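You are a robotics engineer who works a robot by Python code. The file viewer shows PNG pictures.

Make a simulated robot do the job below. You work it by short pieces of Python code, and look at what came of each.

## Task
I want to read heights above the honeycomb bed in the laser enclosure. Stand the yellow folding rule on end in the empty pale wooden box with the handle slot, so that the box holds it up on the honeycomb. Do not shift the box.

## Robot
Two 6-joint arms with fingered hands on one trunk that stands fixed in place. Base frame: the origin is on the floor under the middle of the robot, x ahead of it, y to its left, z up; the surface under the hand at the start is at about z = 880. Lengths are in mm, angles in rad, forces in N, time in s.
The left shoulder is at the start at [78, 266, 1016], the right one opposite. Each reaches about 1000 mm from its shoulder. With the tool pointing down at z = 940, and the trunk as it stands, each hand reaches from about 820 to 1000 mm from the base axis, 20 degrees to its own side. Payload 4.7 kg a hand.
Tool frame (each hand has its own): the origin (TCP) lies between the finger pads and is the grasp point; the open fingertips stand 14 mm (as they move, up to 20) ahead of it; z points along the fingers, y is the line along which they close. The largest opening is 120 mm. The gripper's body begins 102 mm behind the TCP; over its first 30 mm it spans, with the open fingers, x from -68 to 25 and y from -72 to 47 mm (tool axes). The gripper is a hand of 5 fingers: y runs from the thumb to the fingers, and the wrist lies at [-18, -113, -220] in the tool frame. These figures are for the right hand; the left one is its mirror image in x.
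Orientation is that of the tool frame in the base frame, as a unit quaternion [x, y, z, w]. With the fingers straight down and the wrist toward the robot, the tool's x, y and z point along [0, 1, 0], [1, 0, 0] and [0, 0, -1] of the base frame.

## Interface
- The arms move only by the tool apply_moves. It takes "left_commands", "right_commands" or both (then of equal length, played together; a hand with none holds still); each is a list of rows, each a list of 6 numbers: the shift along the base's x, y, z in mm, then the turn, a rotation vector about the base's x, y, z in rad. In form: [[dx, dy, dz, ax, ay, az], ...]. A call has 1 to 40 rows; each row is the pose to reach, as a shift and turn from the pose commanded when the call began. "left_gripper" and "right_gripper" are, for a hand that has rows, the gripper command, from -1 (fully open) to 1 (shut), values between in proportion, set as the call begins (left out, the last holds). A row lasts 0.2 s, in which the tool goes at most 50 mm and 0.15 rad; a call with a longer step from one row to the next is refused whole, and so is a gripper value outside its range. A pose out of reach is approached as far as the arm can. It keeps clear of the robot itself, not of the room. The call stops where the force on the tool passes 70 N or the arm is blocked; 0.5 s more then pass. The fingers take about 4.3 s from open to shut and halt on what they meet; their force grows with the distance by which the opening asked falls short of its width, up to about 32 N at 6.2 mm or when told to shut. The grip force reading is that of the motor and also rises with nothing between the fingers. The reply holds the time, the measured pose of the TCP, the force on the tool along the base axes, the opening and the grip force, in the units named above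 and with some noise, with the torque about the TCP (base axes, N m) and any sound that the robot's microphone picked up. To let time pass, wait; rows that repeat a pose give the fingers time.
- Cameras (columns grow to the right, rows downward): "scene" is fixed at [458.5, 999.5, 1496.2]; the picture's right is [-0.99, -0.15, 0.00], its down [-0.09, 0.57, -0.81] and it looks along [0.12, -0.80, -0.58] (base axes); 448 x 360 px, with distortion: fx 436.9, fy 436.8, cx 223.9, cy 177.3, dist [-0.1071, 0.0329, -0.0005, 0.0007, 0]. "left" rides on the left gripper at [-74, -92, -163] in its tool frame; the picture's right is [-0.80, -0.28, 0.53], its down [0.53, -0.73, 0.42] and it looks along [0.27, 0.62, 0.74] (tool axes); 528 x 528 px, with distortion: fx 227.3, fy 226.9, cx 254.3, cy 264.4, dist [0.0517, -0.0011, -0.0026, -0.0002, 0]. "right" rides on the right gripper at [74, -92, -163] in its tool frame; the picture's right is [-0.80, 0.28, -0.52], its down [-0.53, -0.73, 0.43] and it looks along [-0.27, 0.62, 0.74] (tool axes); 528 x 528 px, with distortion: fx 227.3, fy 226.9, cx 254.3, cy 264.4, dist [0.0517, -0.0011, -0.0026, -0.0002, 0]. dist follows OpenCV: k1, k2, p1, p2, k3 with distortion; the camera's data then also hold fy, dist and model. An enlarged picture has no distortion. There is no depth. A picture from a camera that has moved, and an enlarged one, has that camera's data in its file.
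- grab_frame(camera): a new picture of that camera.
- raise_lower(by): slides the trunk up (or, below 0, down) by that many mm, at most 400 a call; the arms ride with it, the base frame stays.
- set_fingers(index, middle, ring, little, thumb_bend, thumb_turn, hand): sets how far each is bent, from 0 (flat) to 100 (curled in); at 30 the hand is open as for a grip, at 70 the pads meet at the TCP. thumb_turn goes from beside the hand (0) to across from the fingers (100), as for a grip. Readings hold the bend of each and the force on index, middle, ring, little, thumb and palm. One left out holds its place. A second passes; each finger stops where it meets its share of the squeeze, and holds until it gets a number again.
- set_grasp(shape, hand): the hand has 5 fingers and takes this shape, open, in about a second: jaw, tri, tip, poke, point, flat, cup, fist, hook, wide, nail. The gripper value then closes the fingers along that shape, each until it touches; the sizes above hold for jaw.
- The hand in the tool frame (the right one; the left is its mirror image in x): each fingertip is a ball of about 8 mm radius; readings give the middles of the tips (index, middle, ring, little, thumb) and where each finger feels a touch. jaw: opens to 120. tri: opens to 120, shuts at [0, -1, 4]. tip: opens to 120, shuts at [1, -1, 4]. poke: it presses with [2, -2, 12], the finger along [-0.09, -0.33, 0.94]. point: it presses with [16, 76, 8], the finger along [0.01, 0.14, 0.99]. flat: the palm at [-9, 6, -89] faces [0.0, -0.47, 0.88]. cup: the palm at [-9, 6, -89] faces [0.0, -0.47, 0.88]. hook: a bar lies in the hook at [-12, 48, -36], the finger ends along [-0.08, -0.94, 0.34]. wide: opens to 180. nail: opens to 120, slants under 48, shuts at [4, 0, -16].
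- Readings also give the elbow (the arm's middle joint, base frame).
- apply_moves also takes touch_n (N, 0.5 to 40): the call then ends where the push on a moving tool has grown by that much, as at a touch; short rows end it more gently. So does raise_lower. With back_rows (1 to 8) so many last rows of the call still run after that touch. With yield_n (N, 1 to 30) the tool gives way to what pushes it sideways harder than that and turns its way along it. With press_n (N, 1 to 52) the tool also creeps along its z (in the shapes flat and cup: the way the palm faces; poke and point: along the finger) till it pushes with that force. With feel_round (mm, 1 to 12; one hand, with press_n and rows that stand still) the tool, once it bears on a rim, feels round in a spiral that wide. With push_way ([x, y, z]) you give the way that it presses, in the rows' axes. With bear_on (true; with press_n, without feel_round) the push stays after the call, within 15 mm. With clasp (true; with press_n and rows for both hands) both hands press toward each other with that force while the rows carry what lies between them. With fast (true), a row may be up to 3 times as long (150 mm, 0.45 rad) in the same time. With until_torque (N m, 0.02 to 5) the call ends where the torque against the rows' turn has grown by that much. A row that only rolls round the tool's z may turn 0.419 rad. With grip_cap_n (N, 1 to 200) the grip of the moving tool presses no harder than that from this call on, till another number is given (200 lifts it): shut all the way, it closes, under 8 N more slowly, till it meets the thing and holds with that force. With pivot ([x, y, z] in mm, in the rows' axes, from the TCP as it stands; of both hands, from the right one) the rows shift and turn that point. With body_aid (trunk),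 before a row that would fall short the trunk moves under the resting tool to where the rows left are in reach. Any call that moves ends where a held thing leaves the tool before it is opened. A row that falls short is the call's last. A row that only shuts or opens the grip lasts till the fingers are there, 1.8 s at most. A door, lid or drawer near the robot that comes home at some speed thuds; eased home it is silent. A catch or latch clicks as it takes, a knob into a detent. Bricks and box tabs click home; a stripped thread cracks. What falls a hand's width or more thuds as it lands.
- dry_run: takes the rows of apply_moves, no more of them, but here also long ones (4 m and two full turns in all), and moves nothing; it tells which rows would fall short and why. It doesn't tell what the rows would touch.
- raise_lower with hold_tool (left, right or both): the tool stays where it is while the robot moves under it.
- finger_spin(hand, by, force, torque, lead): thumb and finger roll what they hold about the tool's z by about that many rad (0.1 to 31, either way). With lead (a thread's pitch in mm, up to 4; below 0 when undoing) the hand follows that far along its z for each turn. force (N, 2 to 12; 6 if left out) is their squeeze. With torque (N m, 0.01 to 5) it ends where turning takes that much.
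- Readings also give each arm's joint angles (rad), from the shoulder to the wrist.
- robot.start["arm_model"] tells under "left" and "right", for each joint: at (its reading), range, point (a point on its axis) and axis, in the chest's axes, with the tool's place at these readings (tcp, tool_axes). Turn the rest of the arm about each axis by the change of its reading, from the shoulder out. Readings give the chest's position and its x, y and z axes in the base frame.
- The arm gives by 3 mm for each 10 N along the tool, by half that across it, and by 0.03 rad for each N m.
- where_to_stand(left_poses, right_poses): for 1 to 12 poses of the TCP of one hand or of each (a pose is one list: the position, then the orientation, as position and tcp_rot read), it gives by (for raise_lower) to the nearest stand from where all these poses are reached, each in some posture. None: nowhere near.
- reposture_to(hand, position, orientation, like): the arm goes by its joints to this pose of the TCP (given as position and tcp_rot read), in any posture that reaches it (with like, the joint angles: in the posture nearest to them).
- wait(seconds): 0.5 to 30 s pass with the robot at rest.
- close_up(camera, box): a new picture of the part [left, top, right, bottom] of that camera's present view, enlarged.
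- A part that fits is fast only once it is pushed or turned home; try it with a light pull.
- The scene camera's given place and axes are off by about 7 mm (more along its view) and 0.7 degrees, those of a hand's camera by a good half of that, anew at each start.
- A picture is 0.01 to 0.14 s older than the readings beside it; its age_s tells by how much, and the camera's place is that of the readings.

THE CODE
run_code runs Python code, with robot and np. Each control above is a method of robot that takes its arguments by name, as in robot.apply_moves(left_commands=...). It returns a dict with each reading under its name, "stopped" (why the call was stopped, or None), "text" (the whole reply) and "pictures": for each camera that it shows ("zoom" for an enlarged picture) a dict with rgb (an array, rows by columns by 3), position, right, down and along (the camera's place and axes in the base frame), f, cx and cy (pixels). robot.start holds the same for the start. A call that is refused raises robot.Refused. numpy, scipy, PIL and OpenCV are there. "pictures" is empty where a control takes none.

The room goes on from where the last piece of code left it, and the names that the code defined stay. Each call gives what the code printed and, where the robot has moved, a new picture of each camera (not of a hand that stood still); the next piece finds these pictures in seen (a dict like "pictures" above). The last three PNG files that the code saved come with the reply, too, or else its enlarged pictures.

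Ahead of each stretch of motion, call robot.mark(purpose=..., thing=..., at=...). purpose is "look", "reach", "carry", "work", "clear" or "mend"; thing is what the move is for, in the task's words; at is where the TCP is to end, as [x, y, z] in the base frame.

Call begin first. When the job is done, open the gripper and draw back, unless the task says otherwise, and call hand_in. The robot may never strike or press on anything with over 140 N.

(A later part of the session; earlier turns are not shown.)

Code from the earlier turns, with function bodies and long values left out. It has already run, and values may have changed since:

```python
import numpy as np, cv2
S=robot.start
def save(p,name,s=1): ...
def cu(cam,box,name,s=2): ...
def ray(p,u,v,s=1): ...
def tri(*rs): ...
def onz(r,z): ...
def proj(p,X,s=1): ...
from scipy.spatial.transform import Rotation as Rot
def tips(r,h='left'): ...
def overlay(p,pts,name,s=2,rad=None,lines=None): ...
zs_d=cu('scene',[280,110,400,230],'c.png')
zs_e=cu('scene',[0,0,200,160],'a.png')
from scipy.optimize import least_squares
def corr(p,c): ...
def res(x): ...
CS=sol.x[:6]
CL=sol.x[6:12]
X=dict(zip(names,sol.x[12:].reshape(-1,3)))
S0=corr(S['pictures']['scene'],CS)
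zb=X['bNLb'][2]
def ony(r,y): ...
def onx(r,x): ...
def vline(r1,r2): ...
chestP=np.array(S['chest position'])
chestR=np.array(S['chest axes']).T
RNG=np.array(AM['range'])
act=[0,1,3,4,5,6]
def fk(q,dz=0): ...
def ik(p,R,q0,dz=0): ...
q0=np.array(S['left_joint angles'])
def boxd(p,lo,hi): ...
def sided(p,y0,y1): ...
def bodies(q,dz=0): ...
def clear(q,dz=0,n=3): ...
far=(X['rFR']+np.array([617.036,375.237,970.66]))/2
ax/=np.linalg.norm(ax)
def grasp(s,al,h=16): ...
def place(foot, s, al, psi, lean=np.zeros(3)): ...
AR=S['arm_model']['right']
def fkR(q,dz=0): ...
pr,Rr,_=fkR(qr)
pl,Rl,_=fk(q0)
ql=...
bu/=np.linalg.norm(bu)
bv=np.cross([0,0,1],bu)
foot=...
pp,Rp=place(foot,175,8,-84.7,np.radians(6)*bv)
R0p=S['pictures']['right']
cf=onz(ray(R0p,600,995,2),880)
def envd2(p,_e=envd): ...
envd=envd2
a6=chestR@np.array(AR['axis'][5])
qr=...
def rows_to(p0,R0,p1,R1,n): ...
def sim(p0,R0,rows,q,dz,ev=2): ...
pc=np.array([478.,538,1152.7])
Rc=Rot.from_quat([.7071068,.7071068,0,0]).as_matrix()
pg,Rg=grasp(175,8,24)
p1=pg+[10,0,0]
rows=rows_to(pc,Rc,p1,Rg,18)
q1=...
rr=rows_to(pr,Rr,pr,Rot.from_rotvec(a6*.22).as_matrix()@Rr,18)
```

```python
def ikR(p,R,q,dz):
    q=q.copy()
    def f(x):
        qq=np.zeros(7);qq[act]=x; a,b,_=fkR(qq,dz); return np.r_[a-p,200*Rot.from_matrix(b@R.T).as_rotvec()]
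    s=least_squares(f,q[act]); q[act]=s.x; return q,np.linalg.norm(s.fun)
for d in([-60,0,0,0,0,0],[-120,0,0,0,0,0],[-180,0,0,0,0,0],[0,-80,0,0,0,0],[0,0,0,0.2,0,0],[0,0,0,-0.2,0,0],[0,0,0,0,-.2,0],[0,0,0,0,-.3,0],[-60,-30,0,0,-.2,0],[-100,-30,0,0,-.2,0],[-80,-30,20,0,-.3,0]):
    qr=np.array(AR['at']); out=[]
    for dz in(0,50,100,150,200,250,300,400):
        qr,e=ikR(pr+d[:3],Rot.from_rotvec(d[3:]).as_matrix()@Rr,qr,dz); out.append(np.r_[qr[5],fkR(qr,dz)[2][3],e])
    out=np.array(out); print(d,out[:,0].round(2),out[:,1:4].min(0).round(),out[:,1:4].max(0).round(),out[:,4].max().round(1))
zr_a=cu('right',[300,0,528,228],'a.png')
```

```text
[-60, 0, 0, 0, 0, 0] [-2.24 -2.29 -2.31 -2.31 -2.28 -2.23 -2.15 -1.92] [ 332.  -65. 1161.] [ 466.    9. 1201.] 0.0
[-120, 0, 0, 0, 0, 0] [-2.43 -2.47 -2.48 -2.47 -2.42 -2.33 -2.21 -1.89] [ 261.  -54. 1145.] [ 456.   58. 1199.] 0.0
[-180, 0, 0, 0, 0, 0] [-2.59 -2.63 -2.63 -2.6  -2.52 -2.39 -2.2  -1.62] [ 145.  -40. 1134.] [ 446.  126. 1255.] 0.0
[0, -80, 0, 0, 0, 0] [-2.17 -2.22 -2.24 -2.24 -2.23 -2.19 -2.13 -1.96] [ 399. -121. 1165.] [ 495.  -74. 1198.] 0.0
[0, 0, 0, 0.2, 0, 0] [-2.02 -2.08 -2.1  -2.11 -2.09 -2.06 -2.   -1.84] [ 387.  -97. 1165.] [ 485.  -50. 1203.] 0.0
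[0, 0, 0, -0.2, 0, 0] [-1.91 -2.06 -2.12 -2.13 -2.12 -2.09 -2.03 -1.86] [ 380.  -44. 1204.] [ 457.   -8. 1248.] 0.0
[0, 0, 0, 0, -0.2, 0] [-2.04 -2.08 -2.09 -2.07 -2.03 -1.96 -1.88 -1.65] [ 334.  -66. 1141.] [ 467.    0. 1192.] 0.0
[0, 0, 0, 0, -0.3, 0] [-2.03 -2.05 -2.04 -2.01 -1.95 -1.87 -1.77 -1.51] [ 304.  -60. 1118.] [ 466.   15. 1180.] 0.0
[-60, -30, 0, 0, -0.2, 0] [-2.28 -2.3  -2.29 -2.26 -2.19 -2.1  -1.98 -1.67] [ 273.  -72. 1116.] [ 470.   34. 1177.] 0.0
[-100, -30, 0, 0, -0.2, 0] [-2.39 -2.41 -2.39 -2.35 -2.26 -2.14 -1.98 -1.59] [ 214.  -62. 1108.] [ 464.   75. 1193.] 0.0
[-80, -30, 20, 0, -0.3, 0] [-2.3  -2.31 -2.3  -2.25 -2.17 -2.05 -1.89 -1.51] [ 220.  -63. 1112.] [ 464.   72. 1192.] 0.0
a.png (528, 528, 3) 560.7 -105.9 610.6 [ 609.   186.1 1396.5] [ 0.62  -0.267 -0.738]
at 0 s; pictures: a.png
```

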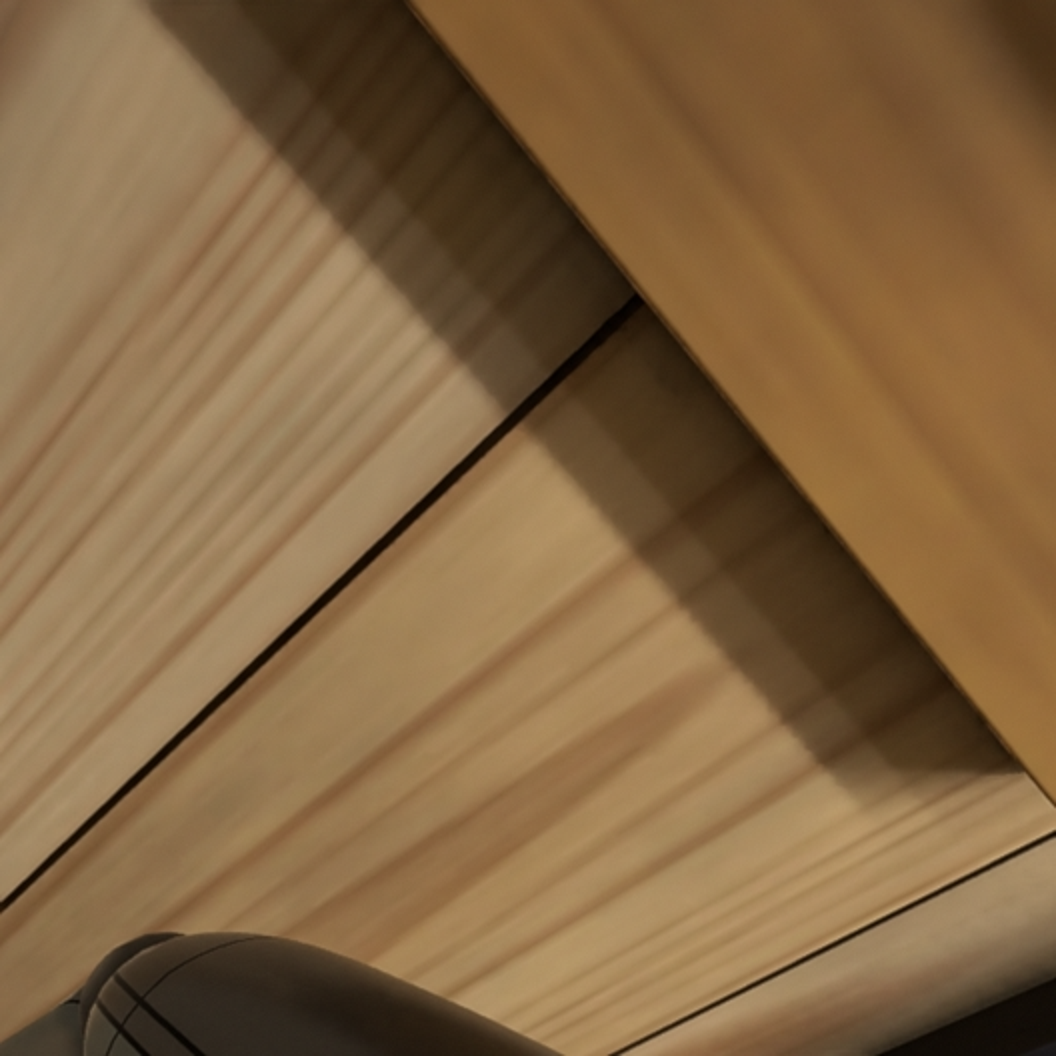

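```python
rng=np.random.default_rng(0)
def allik(p,R,dz,n=40):
    out=[]
    for i in range(n):
        qq=rng.uniform(RNG[:,0],RNG[:,1]); q,e=ik(p,R,qq,dz)
        if e<0.5 and not any(np.abs(q-o).max()<0.05 for o in out): out.append(q)
    return out
for dz in(0,100,200):
    for nm,(p,R) in(('G',(pg,Rg)),('P',(pp,Rp)),('P40',place(foot,175,8,-40,np.radians(12)*np.array([.64,.77,0])))):
        for q in allik(p,R,dz,25): print(dz,nm,q.round(2),fk(q,dz)[2][3].round(),clear(q,dz))
for u,v in[(590,285),(660,240),(750,208),(790,150)]: print(ony(ray(S0,u,v,2.5),548)-pc)
```

```text
0 G [-0.23  2.45  0.    2.   -0.01  0.95  1.23] [ 151.  543. 1330.] [('cam-front', 28), ('hand-rrail', 35), ('hand-frail', 51)]
0 G [ 0.65  1.38  0.    2.05 -0.97  1.61  2.37] [231. 667. 994.] [('fore-front', -45), ('fore-frail', -5), ('elbow-front', 15)]
0 G [ 0.65  1.38  0.    2.05  2.18 -1.61 -0.77] [231. 667. 994.] [('fore-front', -45), ('fore-frail', -5), ('elbow-front', 15)]
0 P [ 0.75  1.25  0.    1.26 -0.98  1.18 -2.38] [278. 644. 968.] [('fore-frail', -47), ('elbow-front', -32), ('upper-front', -22)]
0 P [ 0.75  1.25  0.    1.26  2.16 -1.18  0.77] [278. 644. 968.] [('fore-frail', -47), ('elbow-front', -32), ('upper-front', -22)]
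0 P40 [ 0.63  1.36  0.    1.98  0.95 -1.09  1.99] [231. 666. 985.] [('fore-front', -50), ('fore-frail', -16), ('elbow-front', 15)]
0 P40 [-0.31  2.47  0.    1.92  2.81  0.32  0.98] [ 168.  540. 1328.] [('hand-box', 30), ('flange-box', 82), ('wrist-box', 95)]
100 G [ 0.42  1.31  0.    2.12 -1.12  1.51  2.27] [ 201.  669. 1036.] [('fore-front', -20), ('fore-frail', 27), ('cam-front', 28)]
100 G [ 0.42  1.31  0.    2.12  2.02 -1.51 -0.88] [ 201.  669. 1036.] [('fore-front', -20), ('fore-frail', 27), ('cam-front', 28)]
100 G [-0.51  2.52  0.    2.07  0.17  0.74  0.9 ] [ 213.  531. 1416.] [('cam-front', 28), ('hand-rrail', 35), ('hand-frail', 51)]
100 P [ 0.57  1.19  0.    1.31  2.21 -1.09  0.61] [ 253.  646. 1016.] [('fore-front', -34), ('fore-frail', -28), ('elbow-front', -7)]
100 P [ 0.57  1.19  0.    1.31 -0.93  1.09 -2.53] [ 253.  646. 1016.] [('fore-front', -34), ('fore-frail', -28), ('elbow-front', -7)]
100 P40 [ 0.41  1.29  0.    2.05  0.77 -0.96  2.05] [ 203.  667. 1027.] [('fore-front', -30), ('fore-frail', 15), ('hand-box', 30)]
100 P40 [ 0.41  1.29  0.    2.05 -2.37  0.96 -1.09] [ 203.  667. 1027.] [('fore-front', -30), ('fore-frail', 15), ('hand-box', 30)]
100 P40 [-0.58  2.54  0.    1.98 -0.57 -0.62 -1.92] [ 230.  527. 1410.] [('hand-box', 30), ('flange-box', 82), ('wrist-box', 95)]
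100 P40 [-0.58  2.54  0.    1.98  2.57  0.62  1.22] [ 230.  527. 1410.] [('hand-box', 30), ('flange-box', 82), ('wrist-box', 95)]
200 G [ 0.26  1.14  0.    2.13 -1.33  1.53  2.17] [ 179.  650. 1053.] [('fore-front', -9), ('cam-front', 28), ('hand-rrail', 35)]
200 G [ 0.26  1.14  0.    2.13  1.81 -1.53 -0.97] [ 179.  650. 1053.] [('fore-front', -9), ('cam-front', 28), ('hand-rrail', 35)]
200 P [ 0.45  1.09  0.    1.28 -0.93  1.07 -2.69] [ 240.  633. 1063.] [('fore-front', -38), ('fore-frail', 2), ('elbow-front', 6)]
200 P [ 0.45  1.09  0.    1.28  2.22 -1.07  0.45] [ 240.  633. 1063.] [('fore-front', -38), ('fore-frail', 2), ('elbow-front', 6)]
200 P40 [ 0.26  1.13  0.    2.04  0.61 -0.86  2.  ] [ 181.  647. 1048.] [('fore-front', -18), ('fore-frail', 29), ('hand-box', 30)]
200 P40 [ 0.26  1.13  0.    2.04 -2.54  0.86 -1.14] [ 181.  647. 1048.] [('fore-front', -18), ('fore-frail', 29), ('hand-box', 30)]
[ 34.675  10.    115.673]
[  3.329  10.    140.568]
[-35.136  10.    158.548]
[-49.489  10.    185.78 ]
at 0 s; pictures: none, as the robot has not moved
```

```python
qG,e=ik(pg,Rg,[-.23,2.45,0,2,0,.95,1.23])
for hh in(60,90,120):
    ppre=pg+[0,0,hh]; qpre,e=ik(ppre,Rg,qG); print('pre',hh,qpre.round(2),e.round(1))
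ppre=pg+[0,0,90]; qpre,e=ik(ppre,Rg,qG)
for t in np.linspace(0,1,11):
    q=q0*(1-t)+qpre*t; p,R,J=fk(q); d=ppre-pc; a=np.clip((p-pc)@d/(d@d),0,1)
    tp=[p+R@c for c in([-8,68,4],[33,69,0],[51,67,-22],[0,-69,2])]
    print(round(t,1),p.round(),'dev',np.linalg.norm(p-pc-a*d).round(),J[5].round(),clear(q),min((round(v),k) for x in tp for k,v in envd(x).items()))
def report(nm,p,R,qq):
    for h in(0,60,115):
        q,e=ik(p+[0,0,h],R,qq); print(nm,h,p.round(),q.round(2),round(e,1),fk(q)[2][3].round(),fk(q)[2][5].round(),clear(q))
fN=X['bNR']+bu*24+bv*28; fN[2]=942
report('near wall',*place(fN,175,8,-84.7,-np.radians(6)*bv),[-.3,2.4,0,1.5,2.3,.8,1])
fC=X['bFR']-bu*38+bv*38; fC[2]=942
for psi in(-45,-55,-65): report('corner%d'%psi,*place(fC,175,8,psi,np.radians(12)*np.array([.64,.77,0])),[-.3,2.4,0,1.5,2.3,.8,1])
```

```text
pre 60 [-0.13  2.47  0.    1.92 -0.01  1.09  1.32] 0.0
pre 90 [-0.09  2.49  0.    1.87  0.01  1.16  1.34] 0.0
pre 120 [-0.06  2.52  0.    1.81  0.04  1.24  1.36] 0.0
0.0 [ 475.  535. 1155.] dev 4.0 [ 361.  553. 1375.] [('wrist-lid', 114), ('fore-lid', 126), ('flange-lid', 149)] (113, 'front')
0.1 [ 531.  562. 1180.] dev 64.0 [ 369.  547. 1367.] [('hand-roof', 111), ('wrist-lid', 115), ('hand-lid', 122)] (144, 'box')
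0.2 [ 576.  573. 1215.] dev 121.0 [ 376.  541. 1359.] [('hand-roof', 71), ('hand-lid', 81), ('wrist-lid', 117)] (101, 'lid')
0.3 [ 610.  562. 1250.] dev 166.0 [ 384.  536. 1350.] [('hand-roof', 37), ('hand-lid', 48), ('flange-lid', 118)] (48, 'lid')
0.4 [ 632.  530. 1274.] dev 196.0 [ 392.  530. 1341.] [('hand-roof', 18), ('hand-lid', 18), ('flange-lid', 113)] (13, 'lid')
0.5 [ 639.  482. 1278.] dev 212.0 [ 400.  524. 1331.] [('hand-lid', 9), ('hand-roof', 17), ('flange-lid', 114)] (3, 'lid')
0.6 [ 632.  429. 1258.] dev 216.0 [ 408.  519. 1321.] [('hand-lid', 27), ('hand-roof', 34), ('flange-lid', 122)] (24, 'lid')
0.7 [ 606.  384. 1215.] dev 199.0 [ 416.  513. 1309.] [('hand-lid', 71), ('hand-roof', 72), ('hand-R', 104)] (73, 'R')
0.8 [ 564.  357. 1158.] dev 153.0 [ 424.  508. 1297.] [('hand-R', 76), ('hand-roof', 128), ('hand-lid', 133)] (41, 'R')
0.9 [ 508.  356. 1098.] dev 83.0 [ 432.  502. 1285.] [('hand-R', 60), ('hand-box', 111), ('cam-front', 118)] (38, 'R')
1.0 [ 442.  383. 1051.] dev 0.0 [ 439.  497. 1272.] [('hand-rrail', 70), ('hand-R', 70), ('hand-front', 97)] (32, 'rrail')
near wall 0 [ 547.  479. 1116.] [-0.15  1.92  0.    1.64  0.43  0.84  2.8 ] 9.2 [ 102.  669. 1157.] [ 426.  694. 1115.] [('fore-front', 14), ('hand-box', 25), ('wrist-front', 42)]
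near wall 60 [ 547.  479. 1116.] [-0.01  1.94  0.    1.58  0.32  0.86  3.  ] 10.8 [ 103.  665. 1169.] [ 429.  695. 1177.] [('fore-front', 62), ('wrist-L', 65), ('fore-L', 77)]
near wall 115 [ 547.  479. 1116.] [-0.03  2.06  0.    1.51  0.44  0.92  3.  ] 10.2 [ 104.  644. 1214.] [ 427.  694. 1231.] [('wrist-L', 68), ('fore-L', 80), ('fore-front', 114)]
corner-45 0 [ 677.  476. 1113.] [-0.26  2.35  0.    1.89  2.6   0.19  1.07] 0.0 [ 146.  574. 1301.] [ 447.  547. 1174.] [('hand-box', 29), ('flange-box', 85), ('wrist-front', 94)]
corner-45 60 [ 677.  476. 1113.] [-0.15  2.38  0.    1.82  2.86  0.04  0.85] 0.4 [ 130.  565. 1315.] [ 447.  547. 1234.] [('hand-box', 89), ('cam-roof', 104), ('cam-lid', 116)]
corner-45 115 [ 677.  476. 1113.] [-0.1   2.43  0.    1.72  2.84 -0.09  0.94] 0.0 [ 122.  549. 1332.] [ 447.  547. 1289.] [('cam-roof', 67), ('cam-lid', 72), ('hand-lid', 89)]
corner-55 0 [ 677.  476. 1113.] [-0.34  2.36  0.    1.75  1.24  0.28  2.39] 0.0 [ 159.  574. 1298.] [ 464.  586. 1176.] [('hand-box', 27), ('flange-box', 85), ('wrist-box', 99)]
corner-55 60 [ 677.  476. 1113.] [-0.24  2.38  0.    1.68  0.75  0.28  2.94] 0.0 [ 145.  565. 1311.] [ 464.  586. 1236.] [('hand-box', 87), ('cam-roof', 96), ('cam-lid', 108)]
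corner-55 115 [ 677.  476. 1113.] [-0.21  2.42  0.    1.6   0.74  0.33  3.  ] 12.7 [ 144.  551. 1325.] [ 466.  587. 1276.] [('cam-roof', 65), ('cam-lid', 75), ('hand-lid', 83)]
corner-65 0 [ 677.  476. 1113.] [-0.47  2.42  0.    1.59  1.    0.58  2.65] 0.0 [ 189.  560. 1299.] [ 487.  623. 1177.] [('hand-box', 25), ('flange-box', 90), ('wrist-box', 102)]
corner-65 60 [ 677.  476. 1113.] [-0.38  2.43  0.    1.51  0.79  0.6   2.92] 0.0 [ 176.  552. 1313.] [ 487.  623. 1237.] [('hand-box', 85), ('cam-roof', 88), ('cam-lid', 98)]
corner-65 115 [ 677.  476. 1113.] [-0.35  2.47  0.    1.42  0.76  0.66  3.  ] 9.7 [ 175.  541. 1324.] [ 489.  624. 1281.] [('cam-roof', 52), ('cam-lid', 63), ('hand-lid', 75)]
at 0 s; pictures: none, as the robot has not moved
```

```python
print('light end',[onx(ray(corr(zs_e,CS),u,v,2),900) for u,v in[(27,372),(0,290)]])
def envd3(p,_e=envd2.__defaults__[0]):
    d=_e(p); n=np.array([-np.sin(np.radians(37)),-np.cos(np.radians(37))])
    d['lid']=np.hypot(max(0,(p[0]-600)*n[0]+(p[2]-1415)*n[1]),max(0,200-p[0])) if p[0]<560 else d['roof']; return d
envd=envd3
def grasp(s,al,h=24,be=0):
    p=far-ax*s; p[2]=zb+h
    R0=np.stack([ax,np.cross([0,0,-1],ax),[0,0,-1.]],1)
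    return p,R0@Rot.from_rotvec([np.radians(be),0,0]).as_matrix()@Rot.from_rotvec([0,np.radians(al),0]).as_matrix()
RN0=RNG.copy(); RNG[4]=[-4,4]; RNG[1]=[-1,3]
for dz in(0,-60):
 for s,al in[(175,0),(175,8),(175,14),(160,14),(190,5)]:
  for be in(0,10,15,20):
    p,R=grasp(s,al,24,be); q,e=ik(p,R,[-.23,2.45,0,2,2.8,-.95,-1.6],dz); q2,e2=ik(p+[0,0,70],R,q,dz)
    print(dz,s,al,be,q.round(2),round(e,1),q2[[1,4]].round(2),clear(q,dz,2))
RNG[:]=RN0
```

```text
light end [array([ 900.   ,  426.348, 1237.046]), array([ 900.   ,  426.724, 1267.599])]
0 175 0 0 [-0.35  2.58  0.    1.91  3.25 -1.08 -1.96] 0.0 [2.59 3.24] [('hand-rrail', 34), ('hand-box', 48)]
0 175 0 10 [-0.32  2.67  0.    1.96  3.16 -0.99 -1.87] 0.0 [2.68 3.15] [('hand-rrail', 27), ('cam-front', 60)]
0 175 0 15 [-0.3   2.72  0.    1.99  3.12 -0.95 -1.83] 0.0 [2.73 3.11] [('hand-rrail', 19), ('hand-R', 54)]
0 175 0 20 [-0.29  2.78  0.    2.01  3.08 -0.91 -1.79] 0.0 [2.78 3.07] [('hand-rrail', 12), ('hand-R', 47)]
0 175 8 0 [-0.23  2.45  0.    2.    3.13 -0.95 -1.91] 0.0 [2.47 3.14] [('cam-front', 28), ('hand-rrail', 35)]
0 175 8 10 [-0.21  2.56  0.    2.05  3.05 -0.87 -1.84] 0.0 [2.58 3.06] [('hand-rrail', 27), ('cam-front', 40)]
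0 175 8 15 [-0.21  2.62  0.    2.07  3.01 -0.83 -1.8 ] 0.0 [2.64 3.03] [('hand-rrail', 20), ('cam-front', 45)]
0 175 8 20 [-0.21  2.69  0.    2.1   2.98 -0.79 -1.77] 0.0 [2.7 3. ] [('hand-rrail', 12), ('hand-frail', 46)]
0 175 14 0 [-0.13  2.33  0.    2.07  2.98 -0.87 -1.82] 0.0 [2.37 3.02] [('cam-front', 13), ('hand-rrail', 36)]
0 175 14 10 [-0.13  2.46  0.    2.12  2.92 -0.79 -1.77] 0.0 [2.5  2.97] [('hand-rrail', 26), ('cam-front', 27)]
0 175 14 15 [-0.13  2.53  0.    2.14  2.89 -0.75 -1.75] 0.0 [2.56 2.94] [('hand-rrail', 21), ('cam-front', 32)]
0 175 14 20 [-0.14  2.61  0.    2.17  2.86 -0.71 -1.72] 0.0 [2.63 2.91] [('hand-rrail', 13), ('cam-front', 36)]
0 160 14 0 [-0.2   2.41  0.    2.02  3.11 -0.86 -1.95] 0.0 [2.44 3.12] [('cam-front', 18), ('hand-rrail', 34)]
0 160 14 10 [-0.19  2.53  0.    2.07  3.03 -0.79 -1.88] 0.0 [2.55 3.05] [('hand-rrail', 25), ('cam-front', 30)]
0 160 14 15 [-0.18  2.59  0.    2.1   2.99 -0.75 -1.85] 0.0 [2.61 3.01] [('hand-rrail', 19), ('cam-front', 35)]
0 160 14 20 [-0.18  2.66  0.    2.13  2.96 -0.71 -1.81] 0.0 [2.68 2.98] [('hand-rrail', 12), ('cam-front', 38)]
0 190 5 0 [-0.22  2.43  0.    2.01  3.09 -0.99 -1.85] 0.0 [2.46 3.11] [('cam-front', 31), ('hand-rrail', 36)]
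0 190 5 10 [-0.2   2.55  0.    2.06  3.01 -0.91 -1.78] 0.0 [2.57 3.04] [('hand-rrail', 28), ('hand-frail', 39)]
0 190 5 15 [-0.19  2.61  0.    2.08  2.98 -0.87 -1.75] 0.0 [2.63 3.01] [('hand-rrail', 21), ('hand-frail', 37)]
0 190 5 20 [-0.19  2.68  0.    2.11  2.95 -0.84 -1.72] 0.0 [2.69 2.98] [('hand-rrail', 13), ('hand-frail', 36)]
-60 175 0 0 [-0.25  2.58  0.    1.83  3.24 -1.22 -1.86] 0.0 [2.62 3.27] [('hand-rrail', 34), ('hand-box', 48)]
-60 175 0 10 [-0.22  2.67  0.    1.87  3.15 -1.15 -1.8 ] 0.0 [2.71 3.18] [('hand-rrail', 27), ('cam-front', 60)]
-60 175 0 15 [-0.21  2.72  0.    1.9   3.11 -1.12 -1.77] 0.0 [2.75 3.14] [('hand-rrail', 19), ('hand-R', 54)]
-60 175 0 20 [-0.2   2.78  0.    1.92  3.07 -1.08 -1.74] 0.0 [2.8 3.1] [('hand-rrail', 12), ('hand-R', 47)]
-60 175 8 0 [-0.13  2.47  0.    1.92  3.13 -1.09 -1.82] 0.0 [2.53 3.19] [('cam-front', 28), ('hand-rrail', 35)]
-60 175 8 10 [-0.11  2.58  0.    1.96  3.06 -1.03 -1.78] 0.0 [2.63 3.11] [('hand-rrail', 27), ('cam-front', 40)]
-60 175 8 15 [-0.11  2.64  0.    1.98  3.02 -1.   -1.75] 0.0 [2.68 3.07] [('hand-rrail', 20), ('cam-front', 45)]
-60 175 8 20 [-0.1   2.7   0.    2.01  2.99 -0.97 -1.73] 0.0 [2.73 3.04] [('hand-rrail', 12), ('hand-frail', 46)]
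-60 175 14 0 [-0.02  2.36  0.    1.98  3.01 -1.01 -1.75] 0.0 [2.44 3.1 ] [('cam-front', 13), ('hand-rrail', 36)]
-60 175 14 10 [-0.02  2.49  0.    2.03  2.96 -0.95 -1.73] 0.0 [2.56 3.04] [('hand-rrail', 26), ('cam-front', 27)]
-60 175 14 15 [-0.02  2.56  0.    2.05  2.93 -0.92 -1.72] 0.0 [2.61 3.01] [('hand-rrail', 21), ('cam-front', 32)]
-60 175 14 20 [-0.03  2.63  0.    2.07  2.9  -0.89 -1.7 ] 0.0 [2.67 2.98] [('hand-rrail', 13), ('cam-front', 36)]
-60 160 14 0 [-0.09  2.43  0.    1.94  3.11 -1.   -1.85] 0.0 [2.5  3.17] [('cam-front', 18), ('hand-rrail', 34)]
-60 160 14 10 [-0.08  2.55  0.    1.99  3.04 -0.95 -1.81] 0.0 [2.6 3.1] [('hand-rrail', 25), ('cam-front', 30)]
-60 160 14 15 [-0.08  2.61  0.    2.01  3.01 -0.91 -1.79] 0.0 [2.66 3.06] [('hand-rrail', 19), ('cam-front', 35)]
-60 160 14 20 [-0.08  2.67  0.    2.03  2.97 -0.88 -1.77] 0.0 [2.71 3.03] [('hand-rrail', 12), ('cam-front', 38)]
-60 190 5 0 [-0.11  2.45  0.    1.93  3.11 -1.13 -1.77] 0.0 [2.52 3.17] [('cam-front', 31), ('hand-rrail', 36)]
-60 190 5 10 [-0.1   2.57  0.    1.97  3.03 -1.07 -1.73] 0.0 [2.62 3.09] [('hand-rrail', 28), ('hand-frail', 39)]
-60 190 5 15 [-0.09  2.63  0.    1.99  3.   -1.04 -1.7 ] 0.0 [2.67 3.06] [('hand-rrail', 21), ('hand-frail', 37)]
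-60 190 5 20 [-0.09  2.69  0.    2.01  2.97 -1.01 -1.68] 0.0 [2.73 3.02] [('hand-rrail', 13), ('hand-frail', 36)]
at 0 s; pictures: none, as the robot has not moved
```

```python
RNG[4]=[-4,4]; RNG[1]=[-1,3]
for s,al in[(165,20),(165,24),(175,17),(175,20),(175,23),(185,15),(185,18),(185,21)]:
  for be in(0,6,12):
    p,R=grasp(s,al,24,be); q,e=ik(p,R,[-.1,2.35,0,2,2.8,-.8,-1.6]); q2,e2=ik(p+[0,0,70],R,q)
    print(s,al,be,q.round(2),round(e,1),q2[[1,4]].round(2),(p+R@[-74,-92,-163]).round(),clear(q,0,3))
for al in(20,):
  for side,vv,lsign in(('R',22,1),('L',68,-1)):
    for uu in(30,60,90):
        f=X['bNR']+bu*uu+bv*vv; f[2]=942
        p,R=place(f,175,al,5.3,lsign*np.radians(6)*bu)
        for h in(0,115):
            q,e=ik(p+[0,0,h],R,[0,2.4,0,2,1.8,-1,1.8]); print(side,uu,h,q.round(2),round(e,1),fk(q)[2][3].round(),fk(q)[2][5].round(),clear(q))
RNG[:]=RN0
```

```text
165 20 0 [-0.06  2.24  0.    2.11  2.87 -0.8  -1.76] 0.0 [2.29 2.93] [ 335.  484. 1089.] [('cam-front', 1), ('hand-rrail', 35), ('hand-frail', 42)]
165 20 6 [-0.07  2.33  0.    2.14  2.85 -0.75 -1.75] 0.0 [2.38 2.91] [ 334.  470. 1098.] [('cam-front', 10), ('hand-rrail', 29), ('hand-frail', 41)]
165 20 12 [-0.08  2.43  0.    2.17  2.82 -0.7  -1.74] 0.0 [2.46 2.89] [ 333.  456. 1105.] [('cam-front', 17), ('hand-rrail', 24), ('hand-frail', 39)]
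165 24 0 [ 0.08  2.06  0.    2.15  2.61 -0.81 -1.54] 0.0 [2.16 2.77] [ 327.  485. 1080.] [('cam-front', -8), ('hand-frail', 34), ('cam-frail', 35)]
165 24 6 [ 0.02  2.21  0.    2.18  2.67 -0.73 -1.61] 0.0 [2.28 2.79] [ 325.  472. 1089.] [('cam-front', 1), ('hand-rrail', 29), ('hand-frail', 35)]
165 24 12 [-0.01  2.33  0.    2.21  2.67 -0.67 -1.64] 0.0 [2.39 2.79] [ 324.  458. 1096.] [('cam-front', 8), ('hand-rrail', 24), ('hand-frail', 33)]
175 17 0 [-0.06  2.25  0.    2.1   2.87 -0.84 -1.73] 0.0 [2.3  2.94] [ 332.  484. 1095.] [('cam-front', 7), ('hand-rrail', 36), ('hand-frail', 38)]
175 17 6 [-0.07  2.34  0.    2.13  2.85 -0.79 -1.72] 0.0 [2.39 2.92] [ 331.  470. 1104.] [('cam-front', 16), ('hand-rrail', 30), ('hand-frail', 36)]
175 17 12 [-0.08  2.43  0.    2.16  2.83 -0.75 -1.71] 0.0 [2.47 2.9 ] [ 329.  455. 1111.] [('cam-front', 23), ('hand-rrail', 25), ('hand-frail', 34)]
175 20 0 [ 0.03  2.14  0.    2.13  2.72 -0.84 -1.6 ] 0.0 [2.22 2.84] [ 325.  485. 1089.] [('cam-front', 1), ('hand-frail', 33), ('hand-rrail', 36)]
175 20 6 [-0.01  2.26  0.    2.16  2.73 -0.78 -1.63] 0.0 [2.32 2.84] [ 324.  471. 1098.] [('cam-front', 10), ('hand-rrail', 30), ('hand-frail', 31)]
175 20 12 [-0.03  2.37  0.    2.19  2.73 -0.72 -1.64] 0.0 [2.42 2.83] [ 323.  457. 1105.] [('cam-front', 17), ('hand-rrail', 25), ('hand-frail', 30)]
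175 23 0 [ 0.21  1.92  0.    2.17  2.44 -0.94 -1.33] 1.6 [2.09 2.68] [ 319.  486. 1082.] [('cam-front', -5), ('hand-frail', 30), ('hand-rrail', 36)]
175 23 6 [ 0.08  2.15  0.    2.2   2.57 -0.79 -1.5 ] 0.0 [2.24 2.73] [ 318.  472. 1091.] [('cam-front', 3), ('hand-frail', 27), ('hand-rrail', 30)]
175 23 12 [ 0.03  2.29  0.    2.23  2.6  -0.72 -1.55] 0.0 [2.36 2.74] [ 316.  458. 1098.] [('cam-front', 10), ('hand-rrail', 24), ('hand-frail', 25)]
185 15 0 [-0.04  2.23  0.    2.1   2.84 -0.88 -1.67] 0.0 [2.29 2.92] [ 327.  485. 1099.] [('cam-front', 11), ('hand-frail', 32), ('hand-rrail', 36)]
185 15 6 [-0.05  2.32  0.    2.13  2.82 -0.83 -1.67] 0.0 [2.38 2.9 ] [ 325.  470. 1108.] [('cam-front', 20), ('hand-frail', 30), ('hand-rrail', 31)]
185 15 12 [-0.07  2.42  0.    2.16  2.8  -0.78 -1.66] 0.0 [2.47 2.88] [ 324.  454. 1115.] [('hand-rrail', 26), ('cam-front', 27), ('hand-frail', 28)]
185 18 0 [ 0.07  2.1   0.    2.14  2.67 -0.89 -1.52] 0.0 [2.2  2.81] [ 320.  485. 1093.] [('cam-front', 5), ('hand-frail', 27), ('hand-rrail', 37)]
185 18 6 [ 0.02  2.24  0.    2.17  2.7  -0.82 -1.58] 0.0 [2.31 2.82] [ 318.  471. 1102.] [('cam-front', 14), ('hand-frail', 25), ('hand-rrail', 31)]
185 18 12 [-0.01  2.36  0.    2.2   2.7  -0.76 -1.59] 0.0 [2.41 2.81] [ 317.  456. 1109.] [('cam-front', 21), ('hand-frail', 23), ('hand-rrail', 25)]
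185 21 0 [ 0.22  1.92  0.    2.17  2.45 -0.98 -1.31] 3.1 [2.06 2.65] [ 313.  486. 1087.] [('cam-front', 0), ('hand-frail', 25), ('hand-rrail', 35)]
185 21 6 [ 0.11  2.12  0.    2.2   2.54 -0.85 -1.43] 0.0 [2.23 2.71] [ 312.  472. 1095.] [('cam-front', 8), ('hand-frail', 21), ('hand-rrail', 31)]
185 21 12 [ 0.05  2.28  0.    2.23  2.58 -0.76 -1.5 ] 0.0 [2.35 2.73] [ 311.  458. 1103.] [('cam-front', 15), ('hand-frail', 19), ('hand-rrail', 25)]
R 30 0 [ 0.29  2.04  0.    2.48  0.73 -1.36  3.  ] 70.8 [  86.  646. 1214.] [ 315.  414. 1171.] [('wrist-front', 43), ('flange-front', 54), ('hand-box', 54)]
R 30 115 [ 0.1   2.87  0.    2.1   1.41 -0.88  3.  ] 36.1 [  67.  380. 1427.] [ 376.  334. 1327.] [('cam-lid', 84), ('wrist-R', 88), ('fore-R', 100)]
R 60 0 [-0.1   2.89  0.    2.08  1.43 -0.77  3.  ] 76.4 [ 138.  375. 1422.] [ 425.  352. 1267.] [('wrist-R', 50), ('fore-R', 62), ('hand-box', 82)]
R 60 115 [ 0.01  2.93  0.    2.01  1.44 -0.82  3.  ] 36.4 [  99.  358. 1431.] [ 409.  334. 1328.] [('cam-lid', 63), ('wrist-R', 67), ('cam-roof', 77)]
R 90 0 [-0.21  2.98  0.    1.98  1.51 -0.71  3.  ] 74.5 [ 175.  342. 1421.] [ 463.  344. 1264.] [('wrist-R', 33), ('fore-R', 45), ('hand-box', 80)]
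R 90 115 [-0.08  2.97  0.    1.92  1.48 -0.77  3.  ] 35.7 [ 131.  340. 1431.] [ 441.  333. 1327.] [('cam-lid', 44), ('cam-roof', 46), ('wrist-R', 48)]
L 30 0 [ 0.7   1.44  0.    2.37  0.66 -2.01  2.64] 4.5 [ 225.  670. 1022.] [ 360.  420. 1185.] [('fore-front', -14), ('elbow-front', 21), ('upper-front', 31)]
L 30 115 [ 0.23  2.48  0.    2.09  1.25 -1.06  3.  ] 13.2 [  51.  529. 1352.] [ 359.  426. 1314.] [('cam-lid', 103), ('cam-roof', 134), ('hand-roof', 145)]
L 60 0 [ 0.3   1.93  0.    2.3   0.8  -1.36  3.  ] 36.9 [ 100.  664. 1173.] [ 357.  461. 1181.] [('hand-box', 48), ('wrist-front', 55), ('fore-front', 66)]
L 60 115 [ 0.11  2.58  0.    1.99  1.3  -0.93  3.  ] 16.9 [  75.  495. 1377.] [ 392.  430. 1321.] [('cam-lid', 79), ('cam-roof', 100), ('hand-roof', 125)]
L 90 0 [-0.02  2.43  0.    2.04  1.15 -0.85  3.  ] 52.6 [ 107.  547. 1336.] [ 411.  471. 1240.] [('hand-box', 68), ('cam-roof', 124), ('wrist-front', 129)]
L 90 115 [-0.01  2.66  0.    1.89  1.36 -0.82  3.  ] 18.5 [ 105.  464. 1393.] [ 424.  431. 1325.] [('cam-lid', 57), ('cam-roof', 67), ('hand-roof', 112)]
at 0 s; pictures: none, as the robot has not moved
```

```python
# front wall inner top edge (line along y): intersect rays in xz
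def hline(r1,r2):
    (o1,d1),(o2,d2)=r1,r2; i=[0,2]
    t=np.linalg.solve(np.array([d1[i],-d2[i]]).T,(o2-o1)[i]); return o1+t[0]*d1,o2+t[1]*d2
zl_w=cu('left',[380,400,528,528],'a.png')
def Rrule(psi,ly,lw):
    zz=np.array([np.cos(np.radians(psi)),np.sin(np.radians(psi)),0]); xx=np.array([0,0,-1.]); yy=np.cross(zz,xx)
    lv=np.cross([0,0,1],np.radians(ly)*yy+np.radians(lw)*zz)
    return Rot.from_rotvec(lv).as_matrix()@np.stack([xx,yy,zz],1)
def marg(q): return min(np.min(q[act]-RNG[act,0]),np.min(RNG[act,1]-q[act]))
s=180;al=18
for be in(10,0):
  Rh=Rot.from_rotvec([np.radians(be),0,0]).as_matrix()@Rot.from_rotvec([0,np.radians(al),0]).as_matrix()
  for side,vv,ly in(('R',28,-7),('L',62,7)):
    for uu in(30,55,80,105):
      for psi in(5,-5,-15,-25,-35):
        f=X['bNR']+bu*uu+bv*vv; f[2]=942; Rr_=Rrule(psi,ly,0); p=f-Rr_[:,0]*s-Rr_[:,2]*8; R=Rr_@Rh
        q,e=ik(p,R,[0,2.4,0,2,1.5,-.6,2.2]); q2,e2=ik(p+[0,0,110],R,q)
        if e<.5 and q[1]>2: print(be,side,uu,psi,q.round(2),'|',q2.round(2),round(e2,1),clear(q,0,2))
```

```text
a.png (528, 528, 3) 877.2 -454.9 -460.6 [ 388.3  463.5 1315. ] [ 0.62   0.263 -0.739]
10 R 105 -25 [ 0.08  2.05  0.    2.18  0.5  -0.64  2.91] | [ 0.2   2.23  0.    2.01  0.93 -0.5   2.66] 0.0 [('hand-box', 42), ('wrist-front', 47)]
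at 0 s; pictures: a.png
```

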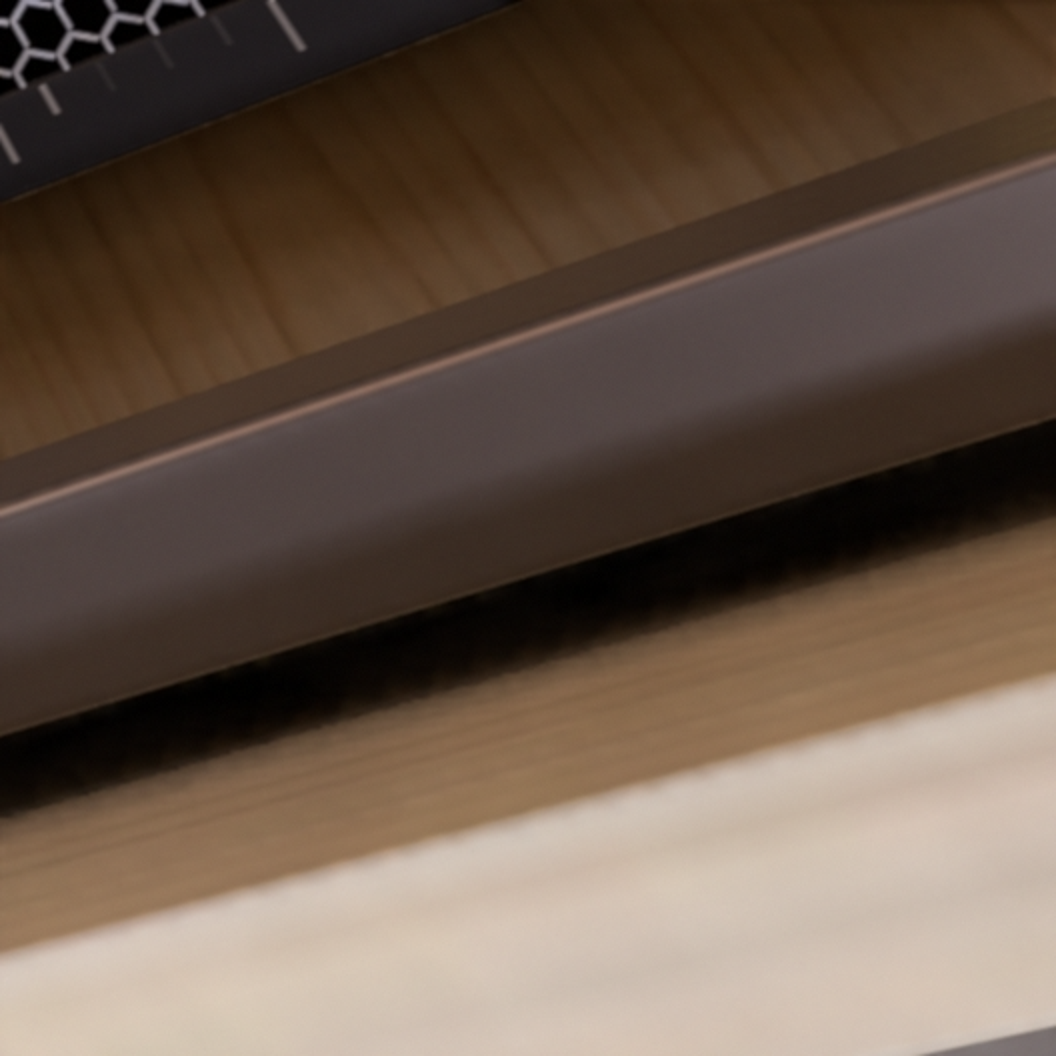

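```python
print('wall inner top',hline(ray(corr(zs_d,CS),520,480,2),ray(corr(zl_w,CL),528,815,2)))
print('wall outer top',hline(ray(corr(zs_d,CS),581,470,2),ray(corr(zl_w,CL),990,1040,2)))
print('rail inner top',hline(ray(corr(zs_d,CS),400,560,2),ray(corr(zl_w,CL),528,334,2)))
RNG[4]=[-4,4]; RNG[1]=[-1,3]; RNG[6]=[-5,5]
s=180;al=18
for be in(10,):
  Rh=Rot.from_rotvec([np.radians(be),0,0]).as_matrix()@Rot.from_rotvec([0,np.radians(al),0]).as_matrix()
  for nm,uu,vv,ly,lw in(('FR',111,35,0,12),('Fwall',106,45,0,12),('Fwall',106,65,0,12),('R',120,28,-7,0),('R',105,28,-7,0),('L',120,62,7,0)):
      for psi in(5,-5,-15,-25,-35,-45):
        f=X['bNR']+bu*uu+bv*vv; f[2]=942; Rr_=Rrule(psi,ly,lw); p=f-Rr_[:,0]*s-Rr_[:,2]*8; R=Rr_@Rh
        q,e=ik(p,R,[0,2.4,0,2,1.5,-.6,2.2]); q2,e2=ik(p+[0,0,110],R,q)
        print(be,nm,uu,vv,psi,q.round(2),round(e,1),'|',q2.round(2),round(e2,1),fk(q)[2][5].round())
RNG[:]=RN0
```

```text
wall inner top (array([ 333.811,  400.067, 1067.323]), array([ 333.811,  484.204, 1067.323]))
wall outer top (array([ 312.72 ,  376.451, 1055.789]), array([ 312.72 ,  461.962, 1055.789]))
rail inner top (array([ 358.797,  377.216, 1017.555]), array([ 358.797,  460.753, 1017.555]))
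10 FR 111 35 5 [-0.3   2.82  0.    1.97  1.   -0.62  3.39] 0.0 | [-0.16  2.83  0.    1.78  1.5  -0.59  2.83] 0.0 [ 472.  406. 1218.]
10 FR 111 35 -5 [-0.26  2.69  0.    1.98  0.86 -0.52  3.32] 0.0 | [-0.12  2.73  0.    1.78  1.49 -0.48  2.67] 0.0 [ 459.  438. 1218.]
10 FR 111 35 -15 [-0.23  2.57  0.    1.95  0.78 -0.4   3.19] 0.0 | [-0.1   2.63  0.    1.75  1.62 -0.36  2.38] 0.0 [ 452.  473. 1218.]
10 FR 111 35 -25 [-0.21  2.48  0.    1.9   0.8  -0.23  2.99] 0.0 | [-0.09  2.56  0.    1.7   2.04 -0.27  1.82] 0.0 [ 451.  507. 1218.]
10 FR 111 35 -35 [-0.22  2.42  0.    1.82  1.7  -0.05  1.95] 0.0 | [-0.12  2.51  0.    1.62  2.78 -0.29  0.97] 0.0 [ 456.  542. 1218.]
10 FR 111 35 -45 [-0.28  2.4   0.    1.72  0.49  0.22  3.07] 0.0 | [-0.18  2.49  0.    1.52  0.15  0.44  3.53] 0.0 [ 467.  575. 1218.]
10 Fwall 106 45 5 [-0.28  2.78  0.    1.98  1.   -0.64  3.36] 0.0 | [-0.15  2.8   0.    1.78  1.48 -0.61  2.82] 0.0 [ 466.  415. 1218.]
10 Fwall 106 45 -5 [-0.24  2.65  0.    1.98  0.87 -0.54  3.26] 0.0 | [-0.1   2.69  0.    1.78  1.48 -0.5   2.65] 0.0 [ 453.  448. 1218.]
10 Fwall 106 45 -15 [-0.2   2.53  0.    1.95  0.82 -0.41  3.1 ] 0.0 | [-0.08  2.6   0.    1.76  1.61 -0.38  2.35] 0.0 [ 446.  482. 1218.]
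10 Fwall 106 45 -25 [-0.18  2.43  0.    1.9   0.92 -0.25  2.83] 0.0 | [-0.07  2.52  0.    1.7   2.02 -0.3   1.81] 0.0 [ 445.  517. 1218.]
10 Fwall 106 45 -35 [-0.19  2.37  0.    1.82  1.81 -0.09  1.81] 0.0 | [-0.1   2.48  0.    1.62  2.7  -0.31  1.02] 0.0 [ 450.  552. 1218.]
10 Fwall 106 45 -45 [-0.25  2.36  0.    1.71  3.44 -0.23  0.08] 0.0 | [-0.16  2.46  0.    1.51  3.22 -0.45  0.42] 0.0 [ 461.  585. 1218.]
10 Fwall 106 65 5 [-0.28  2.71  0.    1.96  0.99 -0.65  3.3 ] 0.0 | [-0.14  2.75  0.    1.77  1.47 -0.62  2.78] 0.0 [ 464.  435. 1218.]
10 Fwall 106 65 -5 [-0.23  2.59  0.    1.96  0.89 -0.55  3.18] 0.0 | [-0.1   2.64  0.    1.76  1.48 -0.51  2.59] 0.0 [ 451.  468. 1218.]
10 Fwall 106 65 -15 [-0.18  2.46  0.    1.93  0.89 -0.42  2.98] 0.0 | [-0.07  2.55  0.    1.73  1.64 -0.4   2.27] 0.0 [ 444.  502. 1218.]
10 Fwall 106 65 -25 [-0.16  2.37  0.    1.87  1.07 -0.26  2.62] 0.0 | [-0.06  2.48  0.    1.67  2.06 -0.32  1.72] 0.0 [ 443.  537. 1218.]
10 Fwall 106 65 -35 [-0.18  2.32  0.    1.78  2.06 -0.12  1.51] 0.0 | [-0.09  2.44  0.    1.58  2.7  -0.34  0.98] 0.0 [ 448.  571. 1218.]
10 Fwall 106 65 -45 [-0.24  2.33  0.    1.67  3.33 -0.27  0.16] 0.0 | [-0.17  2.44  0.    1.47  3.21 -0.49  0.41] 0.0 [ 459.  605. 1218.]
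10 R 120 28 5 [-0.32  2.88  0.    2.2   0.59 -0.94  3.86] 0.0 | [-0.11  2.85  0.    2.04  0.9  -0.76  3.45] 0.0 [ 431.  368. 1162.]
10 R 120 28 -5 [-0.26  2.67  0.    2.21  0.38 -0.88  3.74] 0.0 | [-0.04  2.67  0.    2.05  0.75 -0.68  3.35] 0.0 [ 413.  409. 1162.]
10 R 120 28 -15 [-0.17  2.45  0.    2.19  0.26 -0.74  3.56] 0.0 | [ 0.04  2.49  0.    2.03  0.7  -0.56  3.15] 0.0 [ 403.  454. 1162.]
10 R 120 28 -25 [-0.07  2.22  0.    2.13  0.26 -0.55  3.27] 0.0 | [ 0.11  2.32  0.    1.97  0.82 -0.4   2.83] 0.0 [ 401.  499. 1162.]
10 R 120 28 -35 [ 0.16  1.89  0.    2.04  0.81 -0.44  2.43] 0.0 | [ 0.14  2.2   0.    1.88  1.29 -0.24  2.22] 0.0 [ 406.  544. 1162.]
10 R 120 28 -45 [ 0.08  1.92  0.    1.91  1.49 -0.17  1.71] 0.7 | [ 0.08  2.18  0.    1.75  2.7  -0.19  0.75] 0.0 [ 420.  587. 1162.]
10 R 105 28 5 [-0.28  2.85  0.    2.25  0.59 -0.97  3.84] 0.0 | [-0.07  2.82  0.    2.08  0.9  -0.79  3.43] 0.0 [ 416.  366. 1162.]
10 R 105 28 -5 [-0.21  2.63  0.    2.26  0.4  -0.91  3.69] 0.0 | [ 0.01  2.63  0.    2.1   0.77 -0.72  3.3 ] 0.0 [ 398.  408. 1162.]
10 R 105 28 -15 [-0.11  2.37  0.    2.23  0.32 -0.78  3.44] 0.0 | [ 0.1   2.43  0.    2.07  0.76 -0.61  3.06] 0.0 [ 388.  452. 1162.]
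10 R 105 28 -25 [ 0.08  2.05  0.    2.18  0.5  -0.64  2.91] 0.0 | [ 0.2   2.23  0.    2.01  0.93 -0.5   2.66] 0.0 [ 386.  497. 1162.]
10 R 105 28 -35 [ 0.15  1.92  0.    2.06  0.78 -0.45  2.49] 12.6 | [ 0.31  2.05  0.    1.92  1.33 -0.44  2.08] 0.0 [ 402.  535. 1166.]
10 R 105 28 -45 [ 0.09  1.92  0.    1.91  1.62 -0.19  1.59] 14.1 | [ 0.28  2.02  0.    1.8   2.   -0.35  1.34] 0.0 [ 420.  586. 1166.]
10 L 120 62 5 [-0.2   2.51  0.    2.11  0.65 -0.82  3.62] 0.0 | [-0.02  2.56  0.    1.94  1.05 -0.72  3.21] 0.0 [ 423.  458. 1180.]
10 L 120 62 -5 [-0.12  2.32  0.    2.07  0.61 -0.69  3.38] 0.0 | [ 0.04  2.41  0.    1.9   1.07 -0.6   2.97] 0.0 [ 415.  499. 1180.]
10 L 120 62 -15 [-0.02  2.14  0.    1.99  0.71 -0.54  3.02] 0.0 | [ 0.08  2.29  0.    1.82  1.25 -0.46  2.62] 0.0 [ 414.  542. 1180.]
10 L 120 62 -25 [ 0.03  2.03  0.    1.89  1.02 -0.37  2.55] 0.0 | [ 0.06  2.24  0.    1.72  1.73 -0.32  2.03] 0.0 [ 421.  584. 1180.]
10 L 120 62 -35 [ 0.3   1.73  0.    1.77  1.53 -0.57  1.76] 0.0 | [ 0.75  1.58  0.    1.63  1.51 -1.03  1.66] 0.0 [ 435.  624. 1180.]
10 L 120 62 -45 [ 0.43  1.6   0.    1.62  1.83 -0.72  1.31] 0.0 | [ 0.83  1.5   0.    1.47  1.69 -1.09  1.37] 0.0 [ 456.  661. 1180.]
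at 0 s; pictures: none, as the robot has not moved
```

```python
from scipy.interpolate import CubicSpline, PchipInterpolator
from scipy.spatial.transform import RotationSpline, Slerp
s_g,al_g,be_g=178,20,11
pg,Rg=grasp(s_g,al_g,27,be_g)
ppre=pg+[-10,0,65]
rowsA=rows_to(pc,Rc,ppre,Rg,17)
qpre=sim(pc,Rc,rowsA,q0,0,2)
qG=sim(ppre,Rg,rows_to(ppre,Rg,pg,Rg,4),qpre,0,1)
Rh=Rot.from_rotvec([np.radians(be_g),0,0]).as_matrix()@Rot.from_rotvec([0,np.radians(al_g),0]).as_matrix()
def pose_from_foot(uu,vv,z,psi,ly,lw,Rh=Rh,off=np.array([-s_g,0,-10.])):
    f=X['bNR']+bu*uu+bv*vv; f[2]=z; Rr_=Rrule(psi,ly,lw); return f+Rr_@off,Rr_@Rh
pP,RP=pose_from_foot(120,62,942,-22,6,2); pH,RH=pose_from_foot(115,50,1055,-22,3,4)
qH,e=ik(pH,RH,[0,2.3,0,1.8,1.5,-.4,2.2]); qP,e2=ik(pP,RP,qH); print(qH,e,qP,e2)
way=[(ppre,Rg),(pg,Rg),(ppre,Rg)]
for t in np.linspace(0,1,9)[1:]:
    q=qpre*(1-t)+qH*t; p,R,J=fk(q); Rr_=R@Rh.T; way.append((p,R)); print(round(t,2),p.round(),'foot',(p+Rr_@[s_g,0,10]).round(),clear(q))
way.append((pP,RP))
rows=rowsA[3:-1:3]+[list(p-pc)+list(Rot.from_matrix(R@Rc.T).as_rotvec()) for p,R in way]
print(len(rows)); print(robot.dry_run(left_commands=rows)['text'])
```

```text
1 [ 476.  532. 1148.] [ 0.39  2.19  0.    1.76  2.11 -1.19  0.22] 0.0 [('wrist-lid', 118), ('fore-lid', 130), ('hand-box', 146)]
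3 [ 471.  516. 1135.] [ 0.46  2.12  0.    1.81  2.09 -1.22  0.11] 0.0 [('wrist-lid', 131), ('hand-box', 134), ('hand-front', 138)]
5 [ 464.  494. 1117.] [ 0.57  1.99  0.    1.89  2.06 -1.29 -0.04] 0.0 [('hand-box', 119), ('hand-front', 120), ('hand-frail', 146)]
7 [ 456.  467. 1096.] [ 0.6   1.92  0.    1.95  2.11 -1.3  -0.25] 1.4 [('hand-box', 101), ('hand-front', 102), ('hand-frail', 126)]
9 [ 447.  440. 1075.] [ 0.64  1.85  0.    2.02  2.15 -1.33 -0.47] 0.0 [('hand-front', 85), ('hand-box', 90), ('hand-frail', 106)]
11 [ 439.  415. 1055.] [ 0.74  1.69  0.    2.08  2.14 -1.46 -0.59] 0.0 [('hand-front', 74), ('fore-front', 83), ('hand-frail', 90)]
13 [ 433.  396. 1039.] [ 0.8   1.57  0.    2.13  2.14 -1.56 -0.69] 0.0 [('fore-front', 47), ('elbow-front', 49), ('upper-front', 59)]
15 [ 430.  385. 1030.] [ 0.83  1.51  0.    2.15  2.14 -1.61 -0.74] 0.0 [('elbow-front', 26), ('fore-front', 28), ('upper-front', 36)]
16 [ 429.  383. 1029.] [ 0.83  1.5   0.    2.16  2.14 -1.62 -0.75] 0.0 [('elbow-front', 23), ('fore-front', 25), ('upper-front', 33)]
0 [ 431.  383. 1019.] [ 0.8   1.51  0.    2.17  2.13 -1.6  -0.76] 0.0 [('fore-front', 21), ('elbow-front', 28), ('upper-front', 38)]
1 [434. 383. 996.] [ 0.73  1.51  0.    2.2   2.1  -1.55 -0.79] 0.0 [('fore-front', 13), ('hand-rrail', 27), ('elbow-front', 37)]
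2 [438. 383. 974.] [ 0.67  1.51  0.    2.22  2.06 -1.51 -0.81] 0.0 [('fore-front', 3), ('hand-rrail', 26), ('cam-front', 29)]
3 [439. 383. 964.] [ 0.64  1.5   0.    2.23  2.04 -1.49 -0.82] 0.0 [('fore-front', -1), ('cam-front', 19), ('hand-rrail', 26)]
[ 0.024  2.378  0.     1.751  1.683 -0.338  2.114] 3.649027508083442e-12 [-0.047  2.152  0.     1.89   0.999 -0.348  2.649] 4.795510469989635e-12
0.12 [ 444.  397. 1035.] foot [ 607.  460. 1000.] [('fore-front', 51), ('elbow-front', 64), ('hand-front', 65)]
0.25 [ 466.  413. 1046.] foot [584. 530. 982.] [('hand-box', 53), ('hand-front', 76), ('fore-front', 81)]
0.38 [ 496.  432. 1064.] foot [557. 571. 971.] [('hand-box', 55), ('hand-front', 98), ('hand-frail', 103)]
0.5 [ 530.  455. 1088.] foot [541. 586. 968.] [('hand-box', 68), ('hand-front', 129), ('fore-front', 130)]
0.62 [ 566.  480. 1118.] foot [544. 583. 975.] [('hand-box', 86), ('fore-front', 151), ('wrist-front', 160)]
0.75 [ 599.  502. 1155.] foot [568. 569. 992.] [('hand-box', 110), ('cam-roof', 126), ('cam-lid', 131)]
0.88 [ 630.  517. 1195.] foot [ 607.  545. 1020.] [('cam-roof', 94), ('cam-lid', 95), ('hand-roof', 126)]
1.0 [ 660.  519. 1233.] foot [ 654.  511. 1055.] [('cam-lid', 65), ('cam-roof', 69), ('hand-roof', 102)]
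17
left hand would fall short: row 2, 3 (row 2: the arm can't take that pose from this posture; short by 8.0 mm and 0.07 rad; another posture of the arm reaches the last pose; with body_aid the robot looks for a place from which the rows are in reach)
left fingertips at the last pose, as now bent (base frame): [[703.0, 595.0, 1117.0], [696.0, 597.0, 1098.0], [686.0, 602.0, 1081.0], [662.0, 614.0, 1073.0], [626.0, 482.0, 1126.0]]
at 0 s; pictures: scene
```

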